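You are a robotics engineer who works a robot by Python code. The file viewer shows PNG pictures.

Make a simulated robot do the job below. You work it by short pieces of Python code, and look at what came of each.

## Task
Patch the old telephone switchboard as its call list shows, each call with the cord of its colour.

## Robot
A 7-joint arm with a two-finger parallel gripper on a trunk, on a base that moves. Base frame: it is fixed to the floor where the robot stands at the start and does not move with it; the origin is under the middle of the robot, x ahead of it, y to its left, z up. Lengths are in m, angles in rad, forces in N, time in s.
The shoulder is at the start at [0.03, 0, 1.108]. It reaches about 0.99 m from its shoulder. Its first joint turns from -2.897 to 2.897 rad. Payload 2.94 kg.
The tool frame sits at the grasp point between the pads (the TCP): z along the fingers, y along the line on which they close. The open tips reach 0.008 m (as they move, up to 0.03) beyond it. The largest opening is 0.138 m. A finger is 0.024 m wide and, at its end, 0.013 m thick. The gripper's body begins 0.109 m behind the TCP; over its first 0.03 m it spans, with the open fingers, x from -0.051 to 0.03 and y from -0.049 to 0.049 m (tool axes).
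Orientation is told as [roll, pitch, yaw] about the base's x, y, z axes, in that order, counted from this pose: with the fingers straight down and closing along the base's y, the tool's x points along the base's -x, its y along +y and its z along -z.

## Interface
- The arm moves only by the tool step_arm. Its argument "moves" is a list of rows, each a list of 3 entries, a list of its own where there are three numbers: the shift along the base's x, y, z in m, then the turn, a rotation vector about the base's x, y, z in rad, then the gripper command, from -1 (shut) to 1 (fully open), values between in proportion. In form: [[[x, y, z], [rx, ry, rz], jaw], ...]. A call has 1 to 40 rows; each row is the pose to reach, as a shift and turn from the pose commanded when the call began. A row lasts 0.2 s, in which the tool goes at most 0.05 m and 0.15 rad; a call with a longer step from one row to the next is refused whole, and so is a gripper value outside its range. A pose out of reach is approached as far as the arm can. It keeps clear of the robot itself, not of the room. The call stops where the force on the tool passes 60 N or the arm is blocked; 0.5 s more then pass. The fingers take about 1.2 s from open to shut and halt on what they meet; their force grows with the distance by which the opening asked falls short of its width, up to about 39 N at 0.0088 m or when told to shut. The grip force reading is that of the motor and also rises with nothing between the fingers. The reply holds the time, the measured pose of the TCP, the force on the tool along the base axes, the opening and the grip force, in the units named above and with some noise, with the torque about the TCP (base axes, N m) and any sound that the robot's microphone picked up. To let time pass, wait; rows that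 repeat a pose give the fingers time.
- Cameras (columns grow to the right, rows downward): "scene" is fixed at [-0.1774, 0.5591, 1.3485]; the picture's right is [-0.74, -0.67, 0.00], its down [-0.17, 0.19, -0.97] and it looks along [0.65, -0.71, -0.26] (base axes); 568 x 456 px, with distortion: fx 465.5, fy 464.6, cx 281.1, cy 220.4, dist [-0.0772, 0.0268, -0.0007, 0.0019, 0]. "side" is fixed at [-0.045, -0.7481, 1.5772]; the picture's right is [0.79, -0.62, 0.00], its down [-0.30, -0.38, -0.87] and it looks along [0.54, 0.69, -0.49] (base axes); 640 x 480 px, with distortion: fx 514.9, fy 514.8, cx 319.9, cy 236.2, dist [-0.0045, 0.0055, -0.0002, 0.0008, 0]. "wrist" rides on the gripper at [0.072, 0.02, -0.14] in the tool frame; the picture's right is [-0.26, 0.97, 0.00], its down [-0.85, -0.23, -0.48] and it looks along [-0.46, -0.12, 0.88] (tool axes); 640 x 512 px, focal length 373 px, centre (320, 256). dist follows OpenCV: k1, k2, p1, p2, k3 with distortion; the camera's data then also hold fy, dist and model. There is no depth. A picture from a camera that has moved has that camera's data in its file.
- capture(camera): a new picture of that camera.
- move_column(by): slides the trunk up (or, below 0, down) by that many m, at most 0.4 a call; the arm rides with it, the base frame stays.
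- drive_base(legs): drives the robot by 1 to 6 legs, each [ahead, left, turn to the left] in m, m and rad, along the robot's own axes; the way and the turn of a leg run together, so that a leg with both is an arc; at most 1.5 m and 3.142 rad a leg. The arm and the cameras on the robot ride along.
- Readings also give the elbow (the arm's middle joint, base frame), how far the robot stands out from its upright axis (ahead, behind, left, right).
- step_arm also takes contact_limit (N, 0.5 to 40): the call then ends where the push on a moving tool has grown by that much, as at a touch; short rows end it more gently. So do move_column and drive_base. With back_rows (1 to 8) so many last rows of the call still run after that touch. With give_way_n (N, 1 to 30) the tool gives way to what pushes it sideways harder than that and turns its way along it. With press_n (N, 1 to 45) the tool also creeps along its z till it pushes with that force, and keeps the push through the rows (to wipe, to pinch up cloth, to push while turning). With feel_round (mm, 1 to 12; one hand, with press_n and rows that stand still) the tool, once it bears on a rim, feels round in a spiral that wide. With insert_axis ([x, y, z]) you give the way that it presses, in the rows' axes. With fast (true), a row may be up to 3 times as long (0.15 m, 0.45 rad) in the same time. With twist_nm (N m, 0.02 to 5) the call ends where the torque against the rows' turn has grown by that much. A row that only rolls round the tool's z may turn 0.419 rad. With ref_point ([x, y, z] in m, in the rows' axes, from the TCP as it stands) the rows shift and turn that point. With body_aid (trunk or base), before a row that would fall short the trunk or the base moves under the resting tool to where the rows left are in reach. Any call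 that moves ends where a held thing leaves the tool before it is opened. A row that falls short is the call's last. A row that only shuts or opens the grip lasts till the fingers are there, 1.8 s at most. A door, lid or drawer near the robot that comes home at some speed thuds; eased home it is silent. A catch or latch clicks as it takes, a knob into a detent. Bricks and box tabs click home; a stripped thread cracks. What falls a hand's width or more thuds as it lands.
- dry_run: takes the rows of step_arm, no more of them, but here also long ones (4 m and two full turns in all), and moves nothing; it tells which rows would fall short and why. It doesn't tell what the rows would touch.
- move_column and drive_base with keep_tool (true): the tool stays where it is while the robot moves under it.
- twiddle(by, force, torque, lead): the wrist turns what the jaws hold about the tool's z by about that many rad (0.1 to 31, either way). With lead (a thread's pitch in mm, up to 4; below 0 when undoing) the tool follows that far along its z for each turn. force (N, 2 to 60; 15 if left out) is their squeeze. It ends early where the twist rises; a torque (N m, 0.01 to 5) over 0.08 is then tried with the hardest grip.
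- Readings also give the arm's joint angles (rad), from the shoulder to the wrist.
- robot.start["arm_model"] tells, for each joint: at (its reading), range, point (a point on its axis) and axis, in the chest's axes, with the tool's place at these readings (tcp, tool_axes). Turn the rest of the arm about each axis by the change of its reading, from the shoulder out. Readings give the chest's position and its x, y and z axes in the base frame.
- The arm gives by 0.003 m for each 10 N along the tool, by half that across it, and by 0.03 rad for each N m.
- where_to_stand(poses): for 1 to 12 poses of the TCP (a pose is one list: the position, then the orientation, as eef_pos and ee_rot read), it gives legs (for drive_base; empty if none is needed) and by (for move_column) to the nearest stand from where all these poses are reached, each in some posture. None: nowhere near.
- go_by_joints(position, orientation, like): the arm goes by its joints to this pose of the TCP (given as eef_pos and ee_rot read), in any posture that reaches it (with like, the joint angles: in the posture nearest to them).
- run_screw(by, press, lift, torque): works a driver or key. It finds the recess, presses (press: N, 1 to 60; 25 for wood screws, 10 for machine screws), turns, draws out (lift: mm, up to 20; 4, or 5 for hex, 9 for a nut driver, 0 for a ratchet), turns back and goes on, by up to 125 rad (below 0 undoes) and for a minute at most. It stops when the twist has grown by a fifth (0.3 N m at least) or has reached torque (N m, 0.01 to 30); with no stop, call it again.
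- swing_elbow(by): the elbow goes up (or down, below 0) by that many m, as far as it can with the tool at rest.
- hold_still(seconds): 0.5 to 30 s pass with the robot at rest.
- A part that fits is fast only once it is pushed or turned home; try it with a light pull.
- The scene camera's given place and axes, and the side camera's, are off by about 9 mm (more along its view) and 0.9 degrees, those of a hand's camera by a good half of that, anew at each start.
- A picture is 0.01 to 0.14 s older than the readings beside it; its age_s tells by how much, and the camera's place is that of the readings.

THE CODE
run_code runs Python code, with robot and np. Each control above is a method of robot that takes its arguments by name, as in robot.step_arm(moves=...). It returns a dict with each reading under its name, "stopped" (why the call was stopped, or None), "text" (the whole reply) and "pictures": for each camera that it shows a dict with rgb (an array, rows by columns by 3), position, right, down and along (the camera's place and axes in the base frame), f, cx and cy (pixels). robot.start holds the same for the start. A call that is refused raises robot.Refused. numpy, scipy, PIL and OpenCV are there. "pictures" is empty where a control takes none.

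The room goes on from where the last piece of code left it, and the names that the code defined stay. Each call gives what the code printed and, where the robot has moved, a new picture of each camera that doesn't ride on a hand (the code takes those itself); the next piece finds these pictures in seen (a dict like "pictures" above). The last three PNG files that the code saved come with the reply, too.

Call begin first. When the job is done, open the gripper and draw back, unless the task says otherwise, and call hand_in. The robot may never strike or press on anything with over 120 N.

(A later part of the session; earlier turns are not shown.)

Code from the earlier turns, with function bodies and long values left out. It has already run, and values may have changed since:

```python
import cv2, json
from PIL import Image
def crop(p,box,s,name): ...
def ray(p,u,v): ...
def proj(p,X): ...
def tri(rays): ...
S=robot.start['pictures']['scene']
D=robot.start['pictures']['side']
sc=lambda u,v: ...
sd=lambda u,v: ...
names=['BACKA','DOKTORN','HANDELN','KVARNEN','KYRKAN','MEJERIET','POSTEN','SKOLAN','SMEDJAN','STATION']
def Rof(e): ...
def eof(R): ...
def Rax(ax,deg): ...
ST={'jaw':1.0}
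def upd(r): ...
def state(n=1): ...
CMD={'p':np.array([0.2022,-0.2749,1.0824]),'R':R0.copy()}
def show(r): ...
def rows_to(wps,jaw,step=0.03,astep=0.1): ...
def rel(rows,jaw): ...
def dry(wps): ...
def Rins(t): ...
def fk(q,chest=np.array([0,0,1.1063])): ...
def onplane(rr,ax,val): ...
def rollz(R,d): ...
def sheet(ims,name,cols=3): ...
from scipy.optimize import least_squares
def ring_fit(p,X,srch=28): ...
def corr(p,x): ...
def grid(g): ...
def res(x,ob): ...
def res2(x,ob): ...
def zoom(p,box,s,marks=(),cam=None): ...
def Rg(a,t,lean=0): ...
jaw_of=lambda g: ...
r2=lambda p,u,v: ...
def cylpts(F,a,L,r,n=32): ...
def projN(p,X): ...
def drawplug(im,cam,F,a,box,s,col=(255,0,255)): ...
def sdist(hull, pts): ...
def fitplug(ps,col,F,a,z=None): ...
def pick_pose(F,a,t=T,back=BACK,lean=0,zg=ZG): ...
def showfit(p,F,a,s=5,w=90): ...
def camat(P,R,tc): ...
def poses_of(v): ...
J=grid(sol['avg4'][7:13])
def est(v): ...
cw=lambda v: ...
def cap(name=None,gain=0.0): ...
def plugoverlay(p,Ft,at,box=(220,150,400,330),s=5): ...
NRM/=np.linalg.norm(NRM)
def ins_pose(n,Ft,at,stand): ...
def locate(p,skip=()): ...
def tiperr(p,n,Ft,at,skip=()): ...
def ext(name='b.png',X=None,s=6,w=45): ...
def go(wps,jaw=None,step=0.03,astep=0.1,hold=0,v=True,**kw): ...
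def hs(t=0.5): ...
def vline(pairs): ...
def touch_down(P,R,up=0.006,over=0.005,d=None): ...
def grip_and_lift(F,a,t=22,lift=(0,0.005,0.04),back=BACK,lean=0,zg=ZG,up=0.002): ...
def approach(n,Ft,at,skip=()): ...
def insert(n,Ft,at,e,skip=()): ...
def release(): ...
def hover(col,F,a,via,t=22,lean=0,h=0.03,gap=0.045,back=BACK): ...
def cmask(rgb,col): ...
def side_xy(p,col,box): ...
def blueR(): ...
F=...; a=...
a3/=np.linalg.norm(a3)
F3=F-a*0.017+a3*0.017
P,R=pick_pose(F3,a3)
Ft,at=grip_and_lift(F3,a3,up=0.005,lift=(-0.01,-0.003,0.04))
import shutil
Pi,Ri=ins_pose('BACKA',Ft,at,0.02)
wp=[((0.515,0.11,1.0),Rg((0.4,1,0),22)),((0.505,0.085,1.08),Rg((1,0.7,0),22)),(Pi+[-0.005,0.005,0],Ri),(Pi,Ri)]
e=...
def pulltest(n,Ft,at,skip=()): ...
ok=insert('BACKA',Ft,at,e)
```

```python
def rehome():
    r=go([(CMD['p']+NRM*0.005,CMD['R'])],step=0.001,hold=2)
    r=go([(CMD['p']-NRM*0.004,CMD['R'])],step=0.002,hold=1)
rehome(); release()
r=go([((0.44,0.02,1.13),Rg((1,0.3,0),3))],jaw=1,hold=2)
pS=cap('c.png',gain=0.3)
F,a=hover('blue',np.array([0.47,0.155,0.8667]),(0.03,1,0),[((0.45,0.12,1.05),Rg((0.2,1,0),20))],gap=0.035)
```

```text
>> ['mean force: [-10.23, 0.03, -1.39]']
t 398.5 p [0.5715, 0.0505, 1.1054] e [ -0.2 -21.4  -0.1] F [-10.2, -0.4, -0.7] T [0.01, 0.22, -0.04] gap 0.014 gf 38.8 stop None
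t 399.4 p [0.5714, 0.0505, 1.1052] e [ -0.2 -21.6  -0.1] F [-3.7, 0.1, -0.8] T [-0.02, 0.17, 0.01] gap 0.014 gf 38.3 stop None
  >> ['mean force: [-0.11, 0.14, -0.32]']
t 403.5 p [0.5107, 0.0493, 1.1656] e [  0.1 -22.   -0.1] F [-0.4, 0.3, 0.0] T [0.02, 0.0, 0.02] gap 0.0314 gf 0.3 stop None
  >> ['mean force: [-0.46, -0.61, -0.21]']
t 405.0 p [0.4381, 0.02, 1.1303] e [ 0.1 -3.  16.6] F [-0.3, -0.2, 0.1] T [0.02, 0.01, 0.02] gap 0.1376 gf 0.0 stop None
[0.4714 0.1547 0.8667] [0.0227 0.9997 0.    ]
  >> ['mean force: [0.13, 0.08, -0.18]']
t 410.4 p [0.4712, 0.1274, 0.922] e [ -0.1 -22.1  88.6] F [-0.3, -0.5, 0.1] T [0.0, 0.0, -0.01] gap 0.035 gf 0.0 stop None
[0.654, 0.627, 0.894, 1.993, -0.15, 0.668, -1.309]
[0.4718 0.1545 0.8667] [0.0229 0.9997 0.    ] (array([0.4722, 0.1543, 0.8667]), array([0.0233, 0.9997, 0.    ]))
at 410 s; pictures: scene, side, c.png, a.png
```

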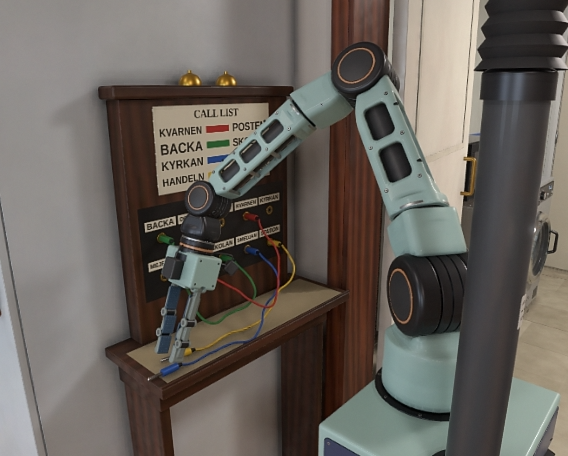

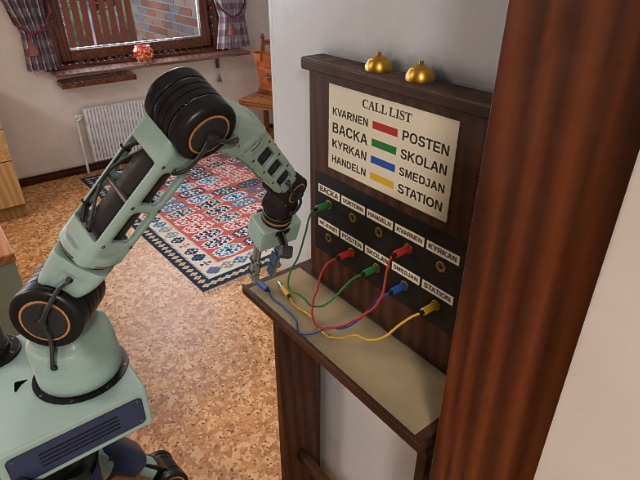

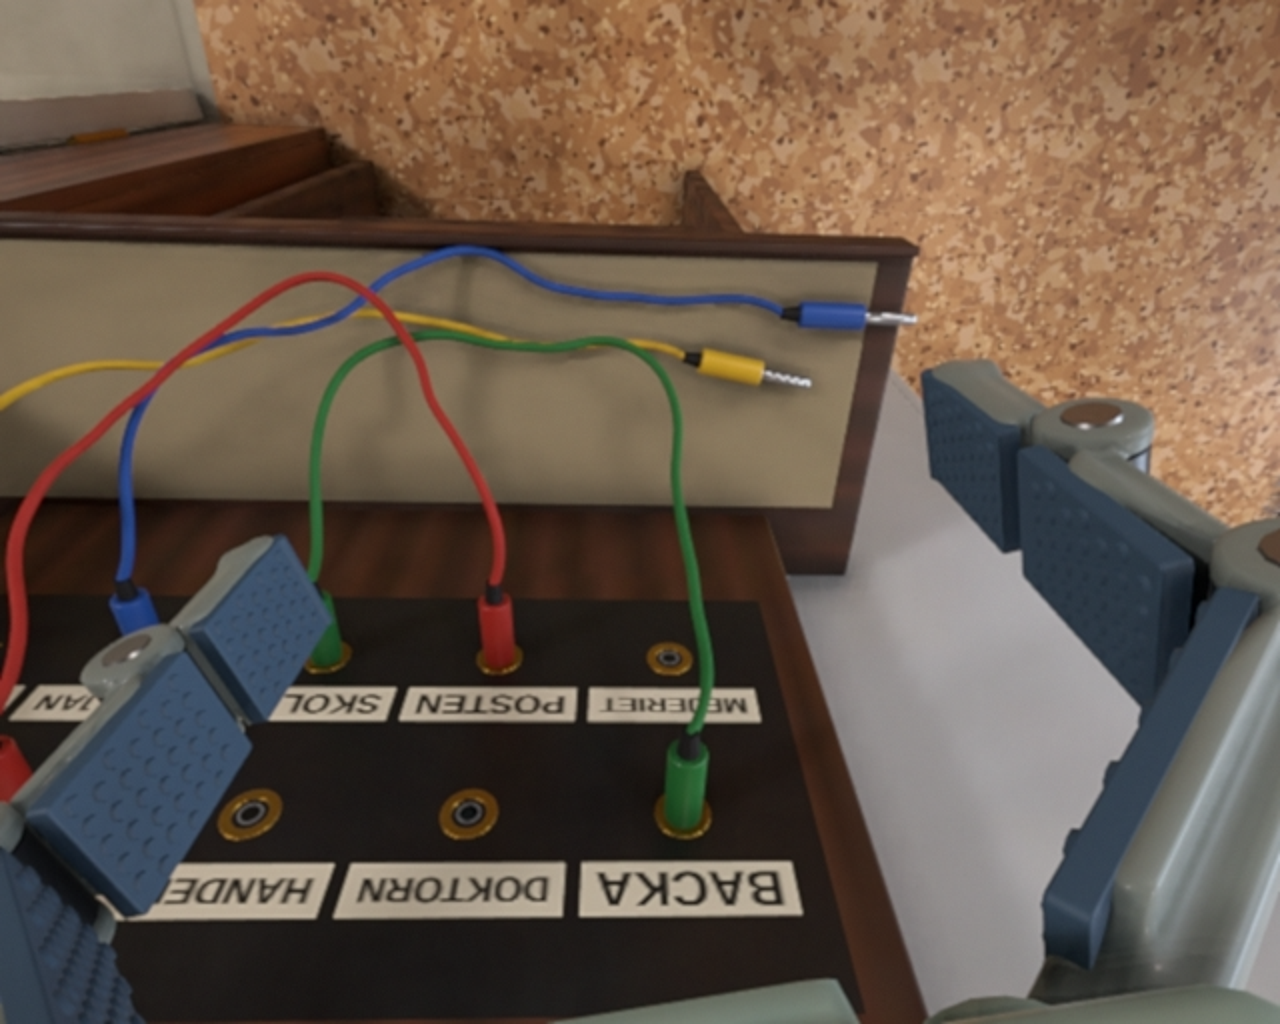

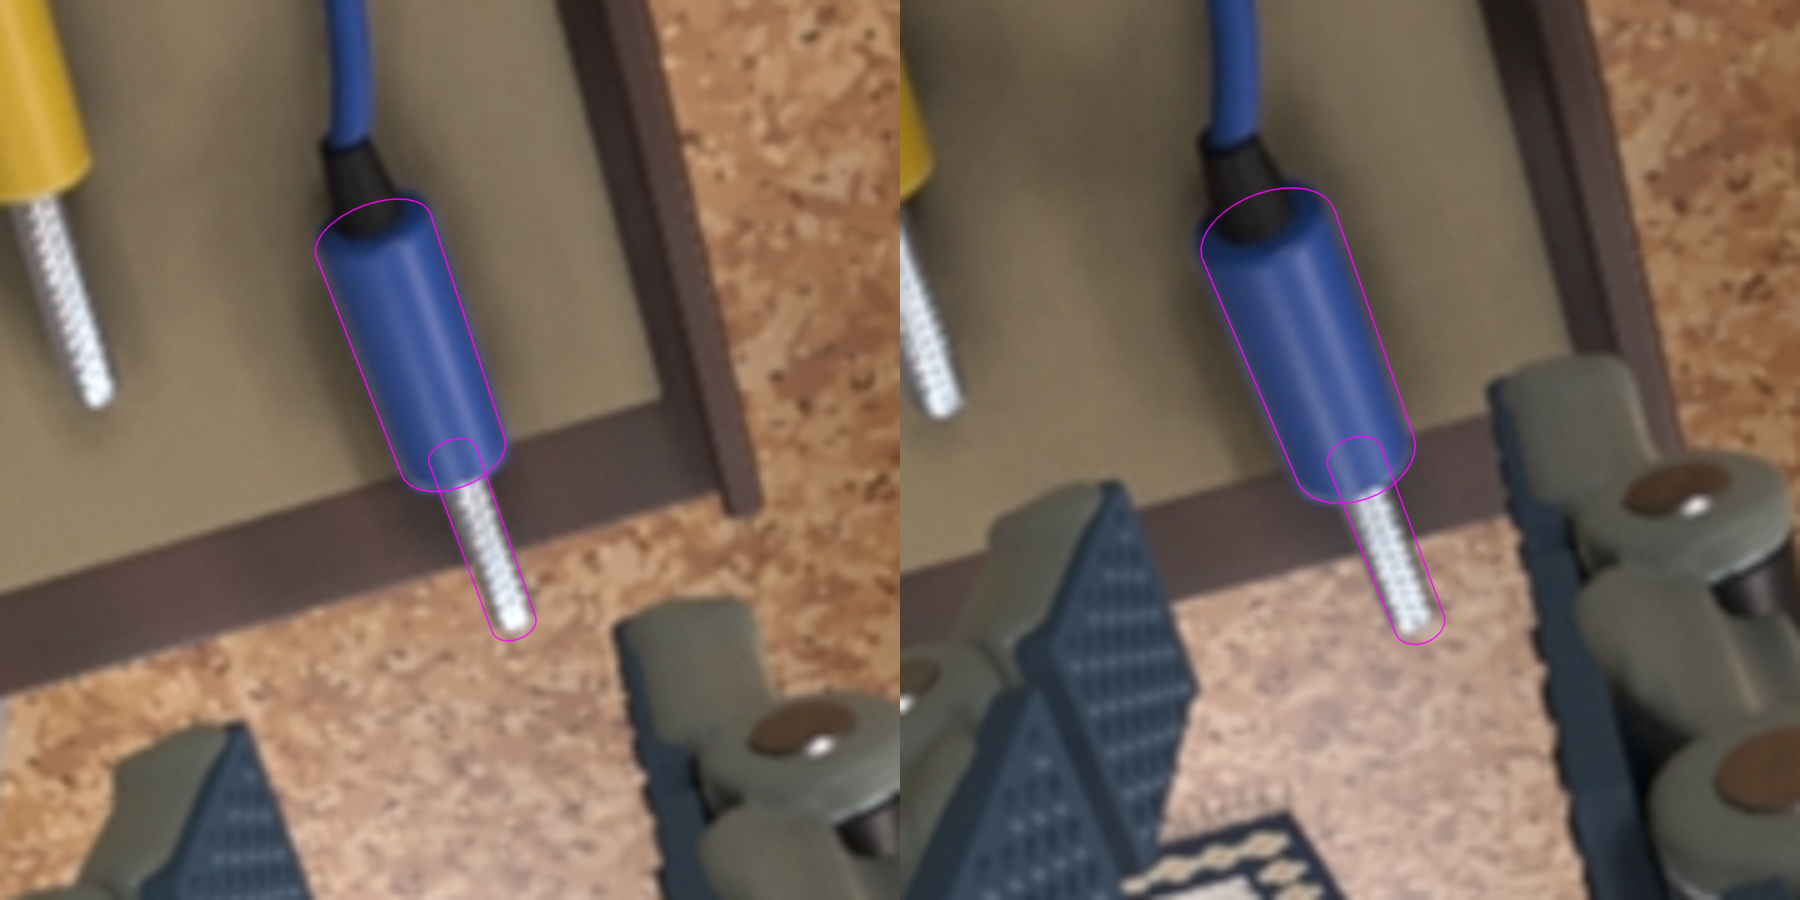

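```python
P,R=pick_pose(F,a)
r=go([(P+[0,0,0.017],R)],jaw=jaw_of(0.0215),step=0.005,hold=2)
Ft,at=grip_and_lift(F,a,up=0.005,lift=(-0.003,-0.003,0.03))
Pi,Ri=ins_pose('KYRKAN',Ft,at,0.02); print(Pi)
wp=[((0.40,0.08,0.94),Rg((0.1,1,0),22)),((0.37,-0.02,0.96),Rg((0.3,1,0),15)),((0.37,-0.14,0.99),Rg((0.7,1,0),12)),((0.40,-0.24,1.04),Rg((1,0.5,0),15)),((0.46,-0.275,1.10),Ri),(Pi,Ri)]
dry(wp)
```

```text
>> ['mean force: [-0.02, 0.05, -0.09]']
t 411.5 p [0.4704, 0.1293, 0.9087] e [ -0.1 -22.1  88.6] F [0.3, 0.2, 0.2] T [0.0, 0.01, 0.0] gap 0.0222 gf 0.0 stop None
stopped True at [0.4712 0.1275 0.8908] rel 0.7696313349736528 [0.8, -1.0, -0.2]
  >> ['mean force: [0.0, 0.11, 0.09]']
t 416.6 p [0.471, 0.1276, 0.8908] e [ -0.1 -22.1  88.6] F [0.1, 0.2, -0.5] T [-0.01, 0.0, 0.0] gap 0.014 gf 38.9 stop None
Ft [-0.0158  0.      0.0323] at [-0.9265  0.      0.3762]
  >> ['mean force: [-0.09, -0.19, 0.45]']
t 417.9 p [0.4692, 0.1236, 0.9219] e [ -0.1 -22.1  88.6] F [-0.7, -0.2, -1.0] T [0.0, 0.0, 0.01] gap 0.014 gf 38.8 stop None
[ 0.5202 -0.2701  1.1035]
every row is in reach
at 418 s; pictures: scene, side, a.png
```

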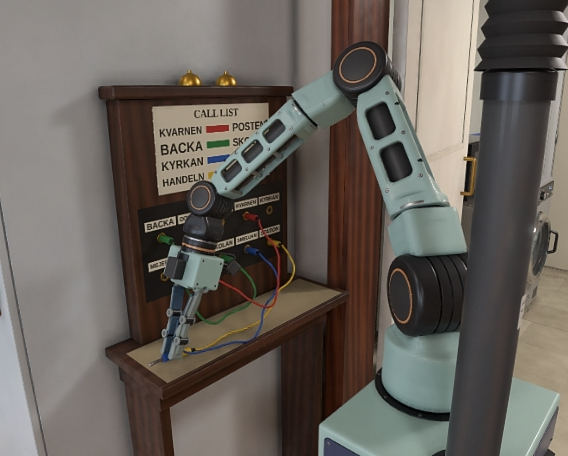

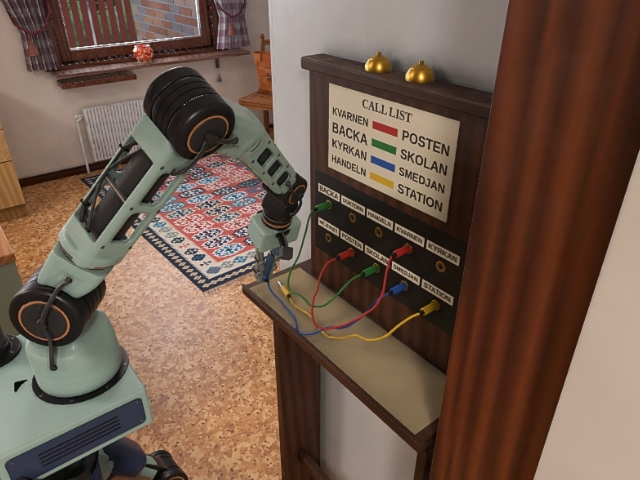

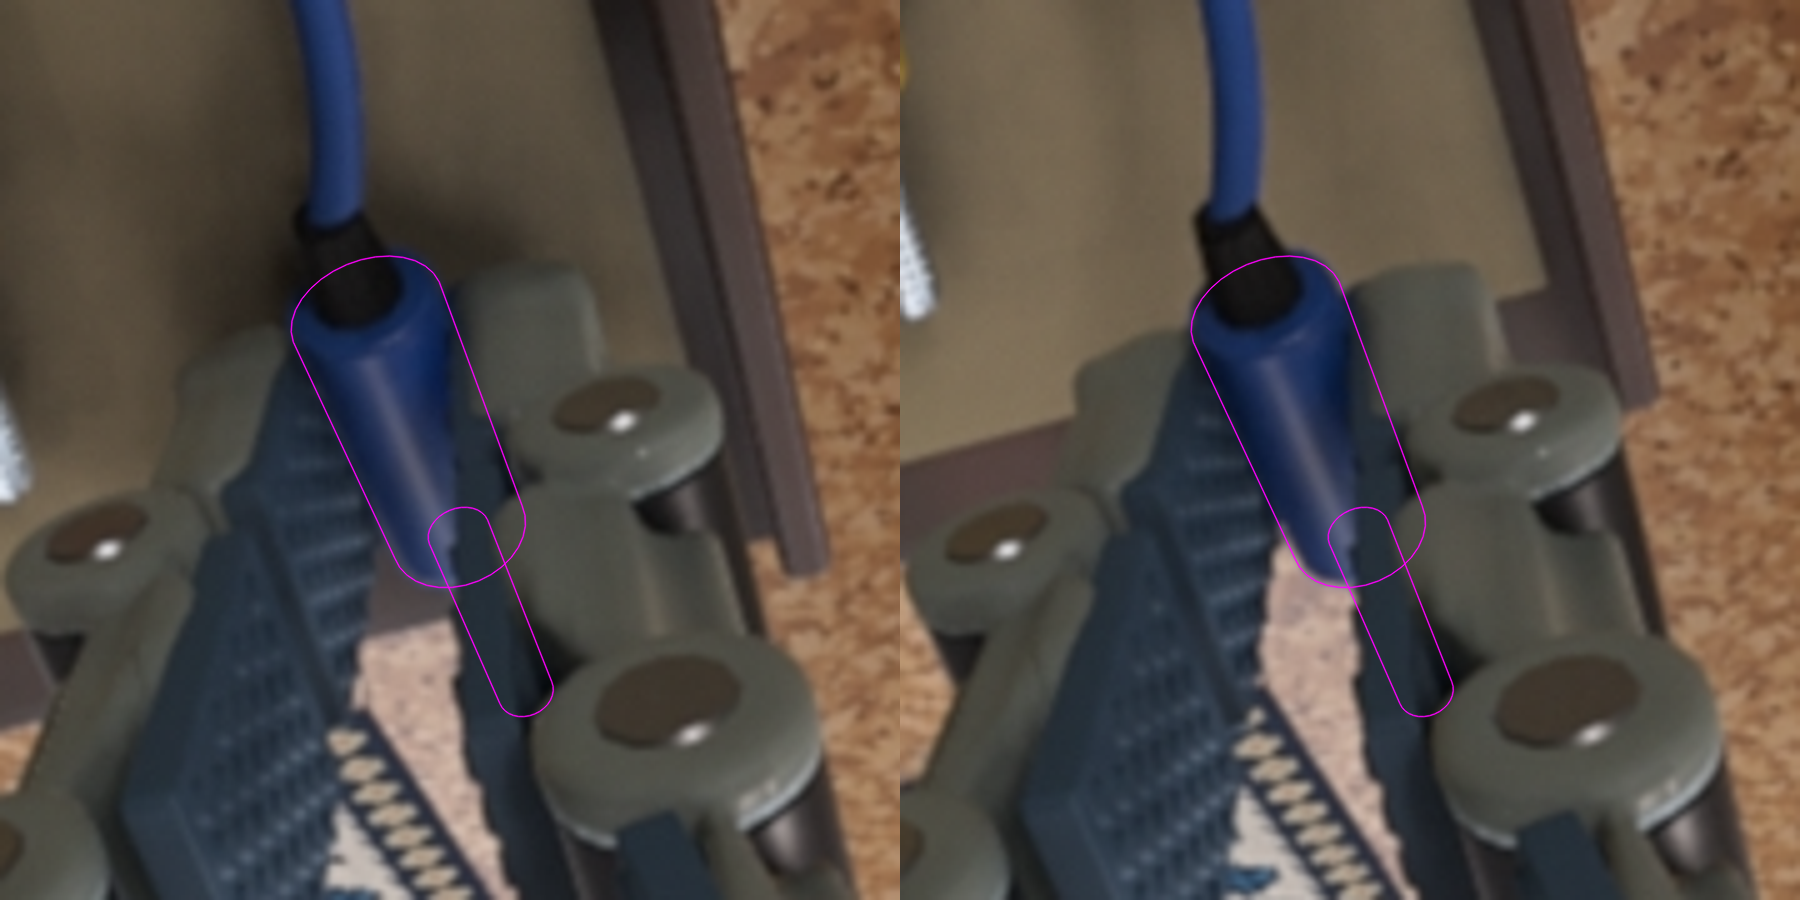

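```python
wp=[((0.40,0.08,0.945),Rg((0.1,1,0),22)),((0.36,0.0,1.01),Rg((0.3,1,0),12)),((0.36,-0.13,1.07),Rg((0.8,1,0),8)),((0.40,-0.23,1.10),Rg((1,0.3,0),12))]
dry(wp)
r=go(wp,step=0.012,astep=0.06,hold=2); print(r['elbow'],r['joint angles'])
p=cap('a.png',gain=0.3)
```

```text
every row is in reach
  >> ['mean force: [0.03, -0.23, -0.31]']
t 427.1 p [0.3988, -0.2293, 1.1003] e [ -0.1 -11.7  16.6] F [-0.5, -0.5, -0.5] T [0.0, 0.01, -0.02] gap 0.014 gf 38.3 stop None
[0.0561, -0.0705, 1.4633] [1.607, 0.141, 1.031, 1.871, 0.038, 1.065, -0.892]
at 427 s; pictures: scene, side, a.png
```

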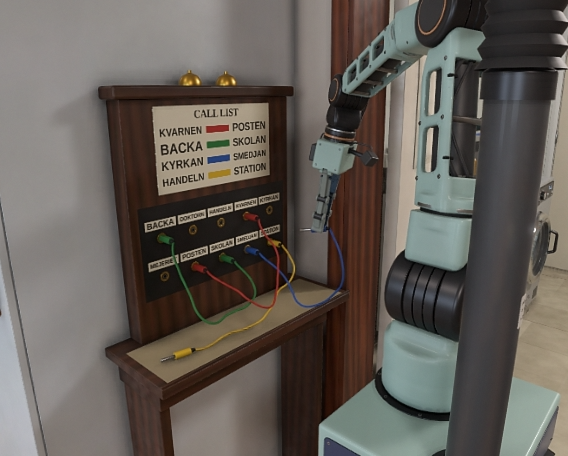

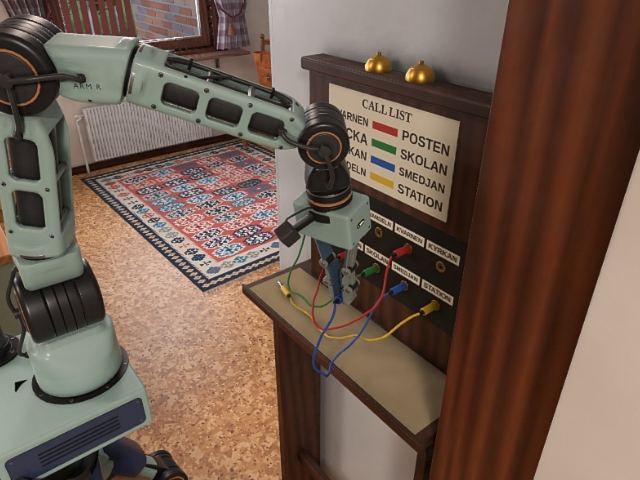

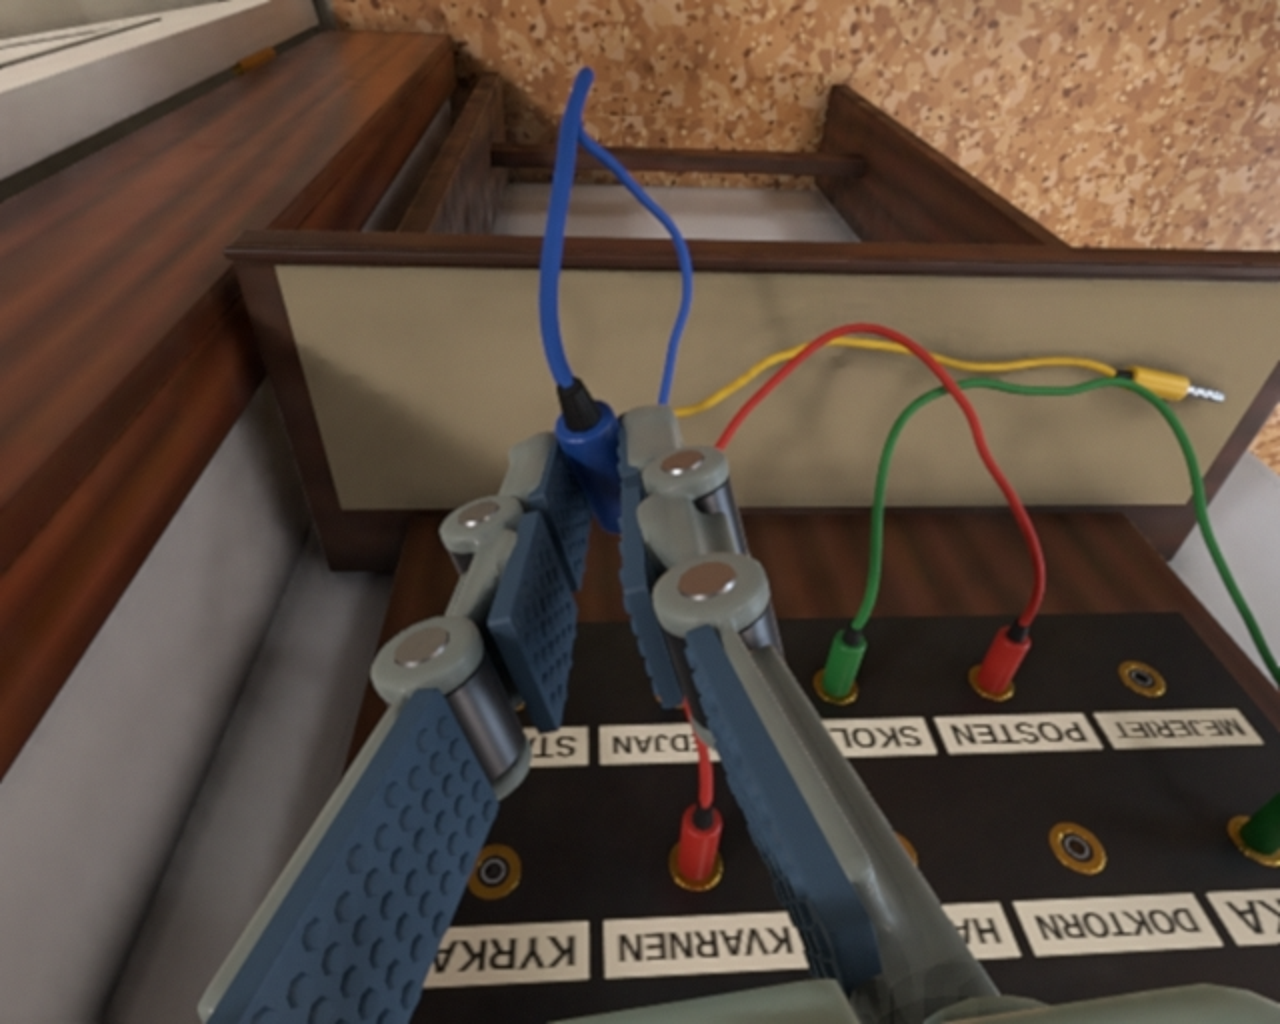

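```python
locate(p)
r=go([((0.46,-0.27,1.105),Ri),(Pi,Ri)],step=0.012,astep=0.06,hold=2); print(r['elbow'],r['joint angles'])
e=approach('KYRKAN',Ft,at)
```

```text
rings ['DOKTORN', 'KYRKAN', 'MEJERIET'] corr [-0.5846  0.5114  0.3208] [-0.2038 -0.1134  0.2358]
  >> ['mean force: [0.56, -0.08, 0.11]']
t 430.1 p [0.521, -0.2707, 1.1037] e [ -0.1 -22.1  -0.1] F [-0.4, 0.3, -0.6] T [0.02, -0.01, 0.0] gap 0.014 gf 38.9 stop None
[0.0947, -0.1472, 1.4312] [1.295, 0.393, 0.892, 1.644, -0.161, 0.897, -0.414]
rings ['HANDELN'] corr [-0.0397  0.1347  0.0773] [ 0.008  -0.0125  0.0166]
tip-jack mm [-19.3588   0.0609  -0.4493] axis [ 1.     -0.0035  0.0002]
rings [] corr [0. 0. 0.] [0. 0. 0.]
tip-jack mm [-5.3433  0.0317 -0.247 ] axis [ 1.     -0.0032  0.0009]
at 431 s; pictures: scene, side, b.png, a.png
```

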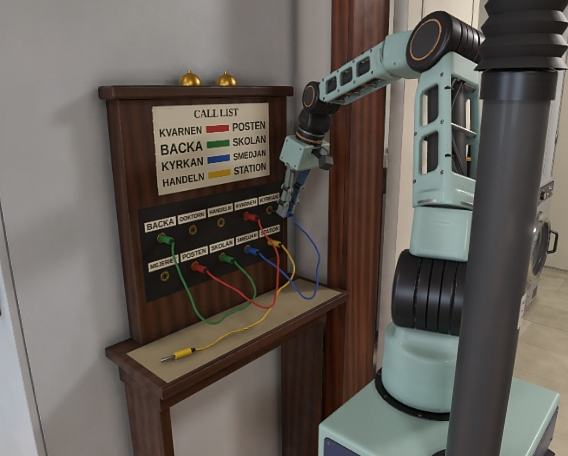

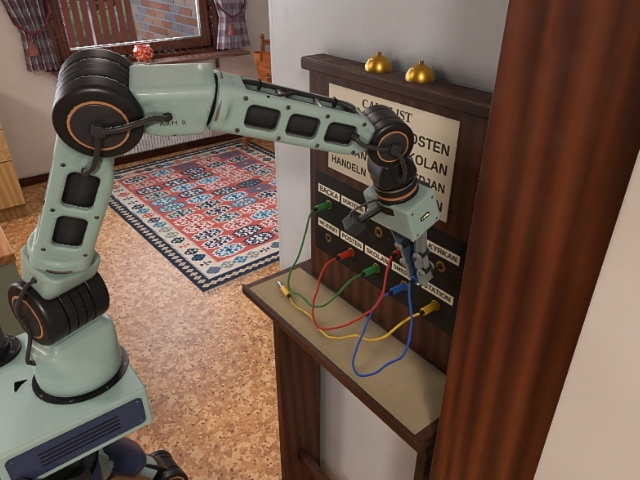

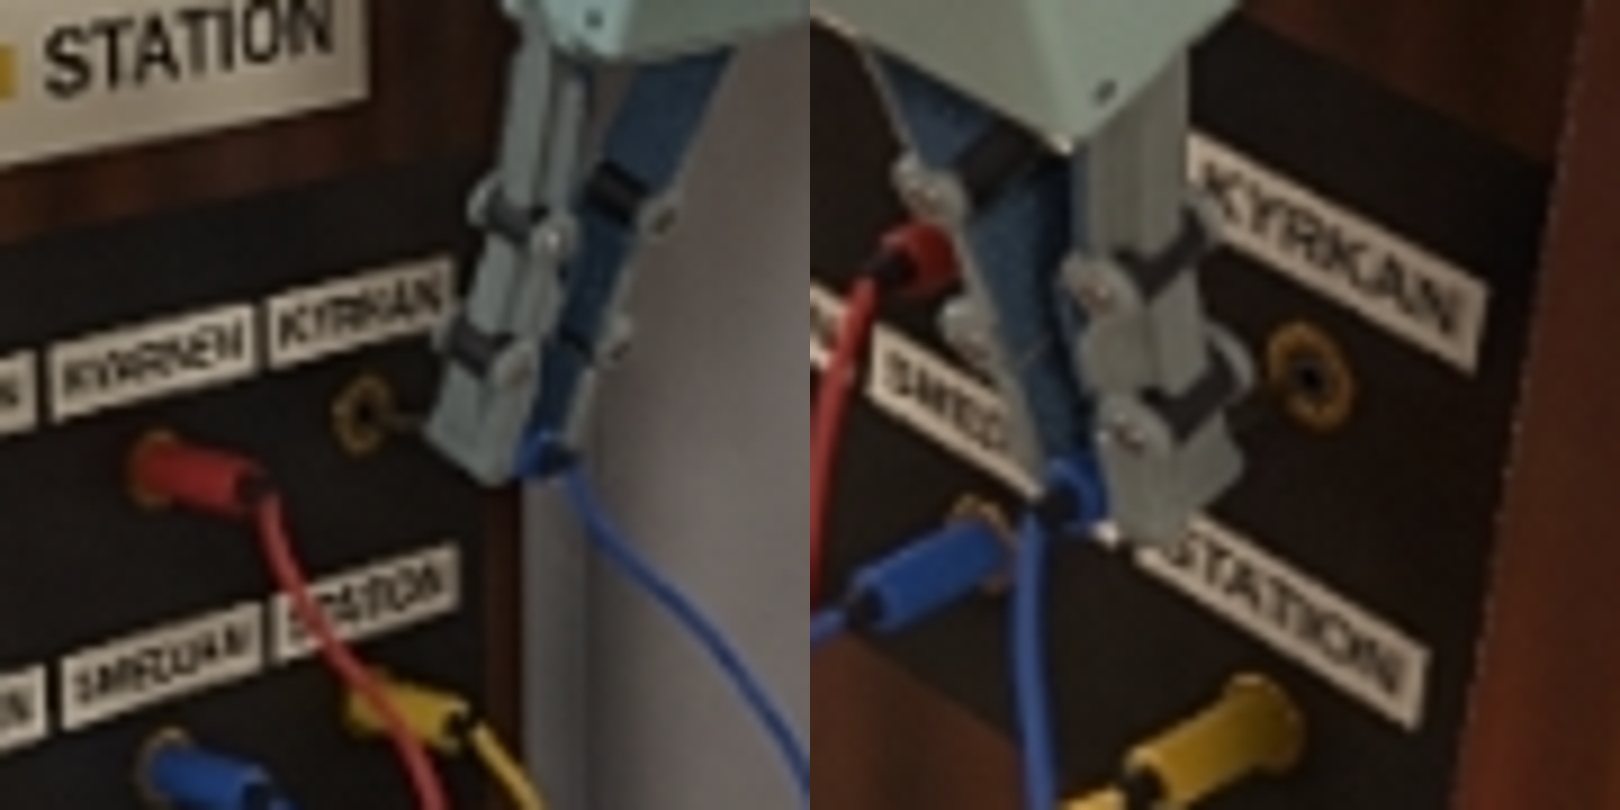

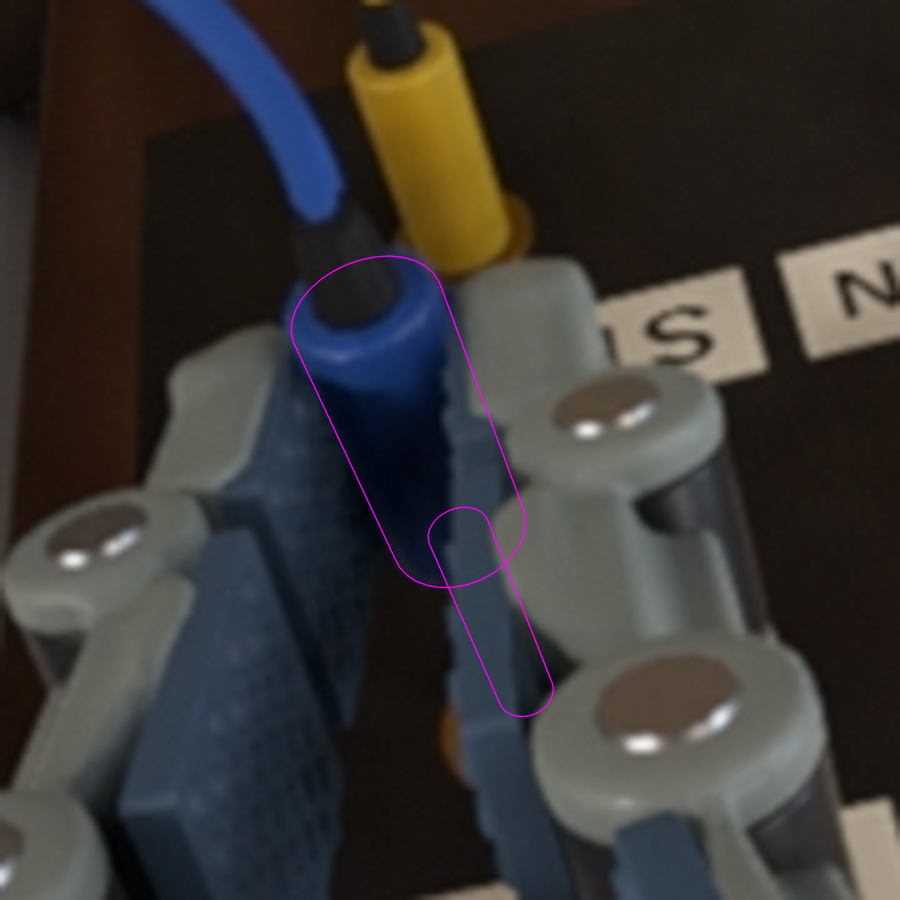

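```python
e=np.array([-0.0053,0.0008,-0.0008])
ok=insert('KYRKAN',Ft,at,e)
if ok: pulltest('KYRKAN',Ft,at); rehome()
ext(X=J['KYRKAN']-[0.02,0,0],s=9)
```

```text
t 434.3 p [0.5474, -0.2716, 1.1062] e [ -0.1 -22.   -0.2] F [-0.9, -0.8, -0.5] T [0.01, 0.02, -0.01] gap 0.014 gf 38.8 stop None
depth 0.007699896001247986
t 436.1 p [0.558, -0.2715, 1.1042] e [ -0.1 -21.7  -0.3] F [-5.8, 0.0, -0.2] T [0.0, 0.1, -0.01] gap 0.014 gf 39.4 stop None
depth 0.019699800002400014
  >> ['heard: snap']
t 438.9 p [0.5694, -0.2709, 1.1044] e [  0.1 -21.3  -0.5] F [-13.0, 0.2, -1.9] T [0.01, 0.26, 0.01] gap 0.014 gf 39.2 stop None
depth 0.03649986560001284
t 439.4 p [0.5694, -0.2709, 1.1044] e [  0.1 -21.1  -0.3] F [-13.6, 0.3, -2.3] T [0.01, 0.27, -0.03] gap 0.014 gf 38.2 stop None
rings [] corr [0. 0. 0.] [0. 0. 0.]
tip-jack mm [31.192  -0.7248 -0.5085] axis [ 0.9999 -0.0047 -0.0117]
  >> ['mean force: [4.11, -1.64, -2.81]']
t 442.1 p [0.569, -0.2708, 1.1039] e [ -0.1 -22.2  -0.3] F [4.3, -1.8, -1.0] T [-0.04, -0.01, -0.09] gap 0.014 gf 39.1 stop None
rings [] corr [0. 0. 0.] [0. 0. 0.]
tip-jack mm [28.22   -0.5722  0.9904] axis [ 1.     -0.006   0.0013]
  >> ['mean force: [-2.21, -1.36, -2.27]']
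t 443.4 p [0.5691, -0.2708, 1.1041] e [ -0.1 -21.9  -0.3] F [-1.9, -1.4, -2.9] T [-0.02, 0.09, -0.01] gap 0.014 gf 39.2 stop None
  >> ['mean force: [-11.32, 0.2, -2.0]']
t 444.9 p [0.5694, -0.2709, 1.1044] e [ -0.1 -21.4  -0.3] F [-10.8, -0.4, -2.4] T [0.01, 0.25, 0.02] gap 0.014 gf 38.6 stop None
t 445.8 p [0.5692, -0.2709, 1.1042] e [  0.1 -21.8  -0.2] F [-3.3, -0.5, -2.3] T [-0.01, 0.2, 0.02] gap 0.014 gf 39.0 stop None
at 446 s; pictures: scene, side, a.png, b.png
```

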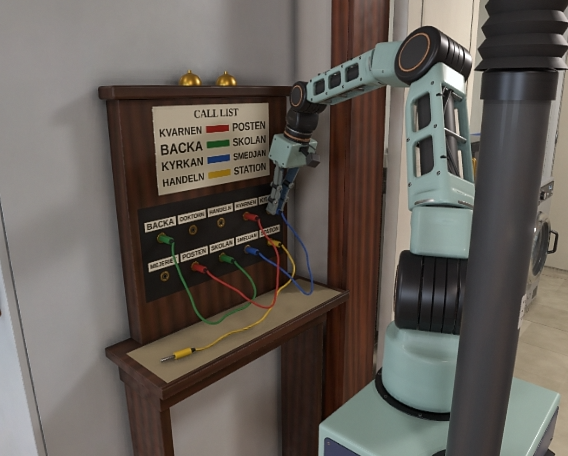

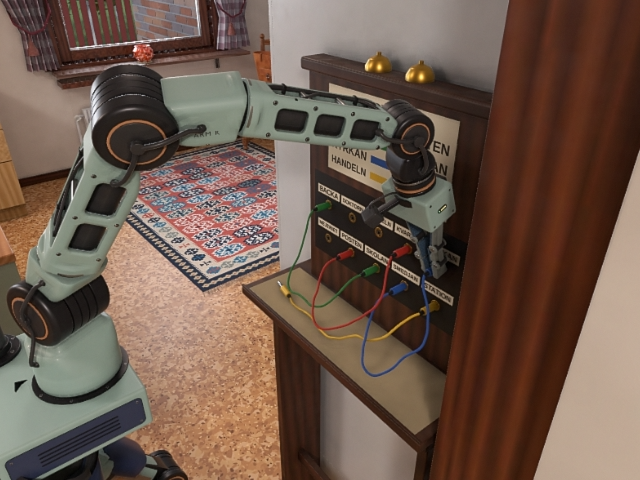

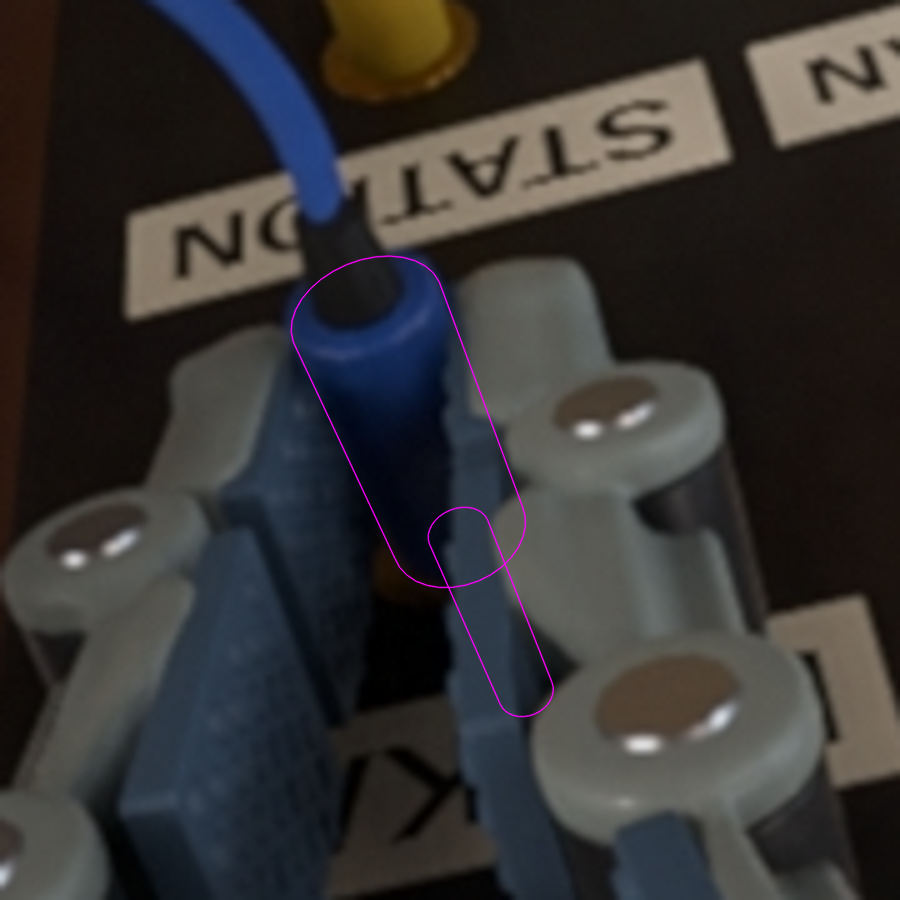

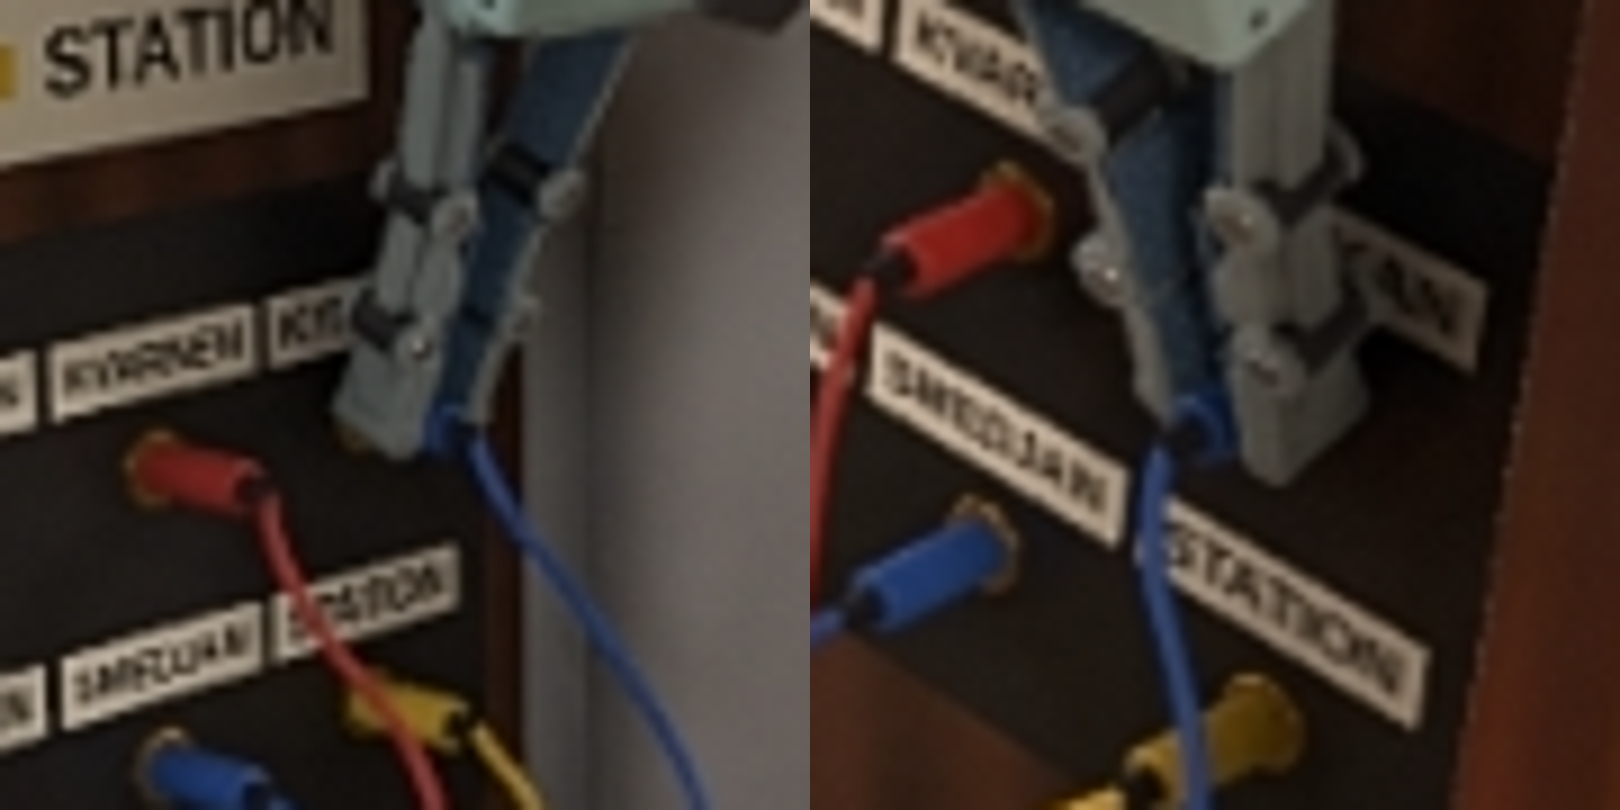

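```python
release()
r=go([((0.43,-0.12,1.14),Rg((1,0,0),8))],jaw=1,hold=2); pA=cap(gain=0.3)
r=go([((0.43,0.12,1.10),Rg((1,-0.3,0),8))],jaw=1,hold=2); pB=cap(gain=0.3)
sheet([pA['rgb'],pB['rgb']],'a.png',2)
ext_=[robot.capture(camera=n)['pictures'][n] for n in ('scene','side')]
def calib(p,pts):
    def rs(x):
        q=corr(p,x); return np.r_[np.concatenate([proj(q,J[n])-(np.array(u)) for n,u in zip(names,pts)])/0.4,x[:3]/0.009,x[3:]/0.016]
    s=least_squares(rs,np.zeros(6),x_scale=0.01); q=corr(p,s.x); return q
a_=[(215,534),(309,510),(393,488),(469,468),(538,450),(224,649),(315,619),(398,592),(472,567),(540,545)]
b_=[(206,493),(277,532),(356,577),(443,625),(541,680),(205,594),(273,636),(349,684),(432,736),(526,795)]
CS=calib(S,[(90+u/3-.5,60+v/3-.5) for u,v in a_]); CD=calib(D,[(260+u/3-.5,40+v/3-.5) for u,v in b_])
from scipy.ndimage import distance_transform_edt as edt
def projM(c,X):
    if 'dist' not in c: return projN(c,X)
    d=X-c['position']; cc=np.stack([d@c['right'],d@c['down'],d@c['along']],1); K=np.array([[c['f'],0,c['cx']],[0,c['fy'],c['cy']],[0,0,1]])
    return cv2.projectPoints(cc,np.zeros(3),np.zeros(3),K,np.array(c['dist']))[0][:,0]
def carve(col,views,tol):
    g=np.stack(np.meshgrid(np.arange(0.40,0.60,0.003),np.arange(-0.32,0.15,0.003),np.arange(0.86,1.10,0.003),indexing='ij'),-1).reshape(-1,3)
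    for (c,rgb),t in zip(views,tol):
        dt=edt(~cmask(rgb,col)); u=np.round(projM(c,g)).astype(int); ins=(u[:,0]>=0)&(u[:,0]<rgb.shape[1])&(u[:,1]>=0)&(u[:,1]<rgb.shape[0])
        k=np.ones(len(g),bool); k[ins]=dt[u[ins,1],u[ins,0]]<=t; g=g[k]
    return g
for col in ('green','red'):
    g=carve(col,[(cw(pS),pS['rgb']),(CS,ext_[0]['rgb']),(CD,ext_[1]['rgb'])],[2,1.5,1.5])
    print(col)
    for z in np.arange(0.88,1.09,0.02):
        for sel in ((g[:,1]>-0.02) if col=='green' else (g[:,1]>-0.1),):
            k=sel&(abs(g[:,2]-z)<0.005)
            if k.any(): print(round(z,2),g[k].min(0)[:2],g[k].max(0)[:2])
print(fitplug([pB],'yellow',(0.505,0.104,0.8667),np.array([0.2,0.98,0])))
```

```text
>> ['mean force: [-0.3, -0.1, -0.12]']
t 449.9 p [0.511, -0.2702, 1.1637] e [  0.3 -22.2  -0.3] F [0.8, -0.1, -0.3] T [-0.01, 0.0, 0.0] gap 0.0315 gf 0.1 stop None
  >> ['mean force: [-0.37, 0.65, 0.42]']
t 451.7 p [0.4291, -0.1187, 1.1415] e [ 0.3 -8.1 -0.2] F [-0.6, 0.3, 0.0] T [0.0, 0.01, 0.0] gap 0.1378 gf 0.0 stop None
  >> ['mean force: [0.24, 0.67, -0.46]']
t 454.1 p [0.4298, 0.1201, 1.0987] e [  0.   -8.  -16.8] F [-0.3, 0.1, 0.4] T [0.03, -0.03, -0.03] gap 0.1378 gf 0.0 stop None
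green
0.92 [ 0.466 -0.02 ] [0.478 0.034]
0.94 [0.46  0.013] [0.499 0.052]
0.96 [0.493 0.049] [0.505 0.052]
0.98 [0.508 0.046] [0.517 0.052]
1.0 [0.523 0.049] [0.532 0.055]
1.02 [0.532 0.052] [0.538 0.058]
1.04 [0.538 0.052] [0.544 0.058]
1.06 [0.547 0.052] [0.559 0.061]
1.08 [0.55 0.04] [0.598 0.058]
red
0.96 [ 0.496 -0.05 ] [ 0.502 -0.047]
0.98 [ 0.496 -0.044] [ 0.595 -0.026]
1.0 [ 0.526 -0.038] [ 0.598 -0.02 ]
(array([0.5033, 0.1027, 0.8667]), array([0.1873, 0.9823, 0.    ]))
at 454 s; pictures: scene, side, a.png
```

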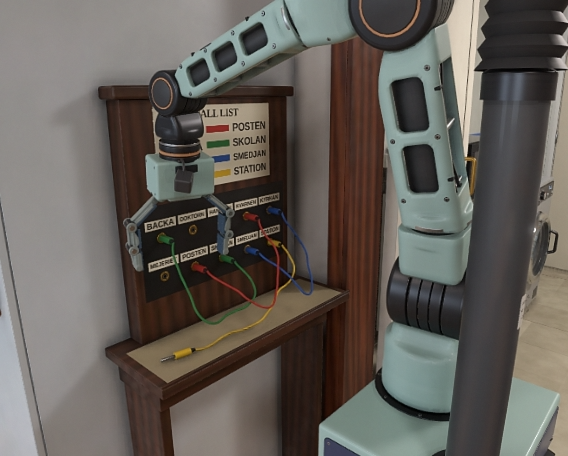

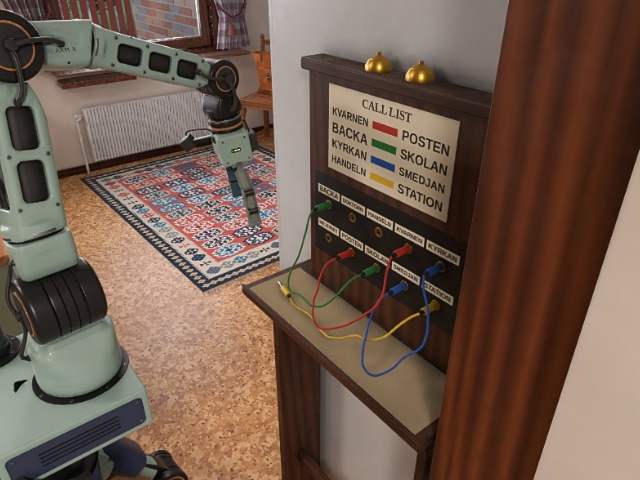

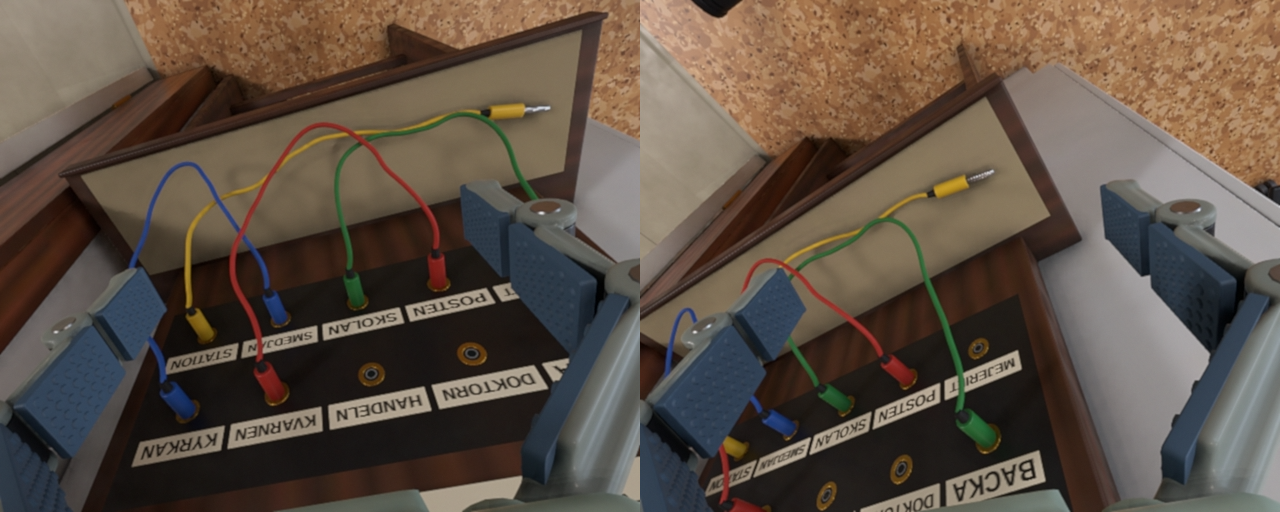

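```python
F=np.array([0.5035,0.103,0.8667]); a=np.array([0.187,0.982,0])
P,R=pick_pose(F,a,t=-3,lean=8,back=0.016,zg=0.026)
r=go([((0.43,0.14,1.03),Rg((0.5,1,0),0)),(P+[-0.04,0.02,0.06],R),(P+[-0.005,0.003,0.03],R)],jaw=jaw_of(0.035),step=0.015,hold=2)
print(r['elbow'],r['joint angles'])
p1=cap(gain=0.3); F,a=fitplug([p1],'yellow',F,a); print(F,a)
Image.fromarray(showfit(p1,F,a)).save('a.png'); ext(s=4,w=100)
```

```text
>> ['mean force: [0.18, 0.04, -0.37]']
t 459.6 p [0.4921, 0.0929, 0.9217] e [-7.6  3.  78.7] F [0.5, -1.3, 0.6] T [0.01, 0.04, -0.05] gap 0.0347 gf 0.1 stop None
[0.177, 0.1644, 1.3945] [2.176, -0.597, 2.251, 1.962, 0.538, 0.738, -1.58]
[0.5049 0.102  0.8667] [0.1997 0.9799 0.    ]
at 460 s; pictures: scene, side, a.png, b.png
```

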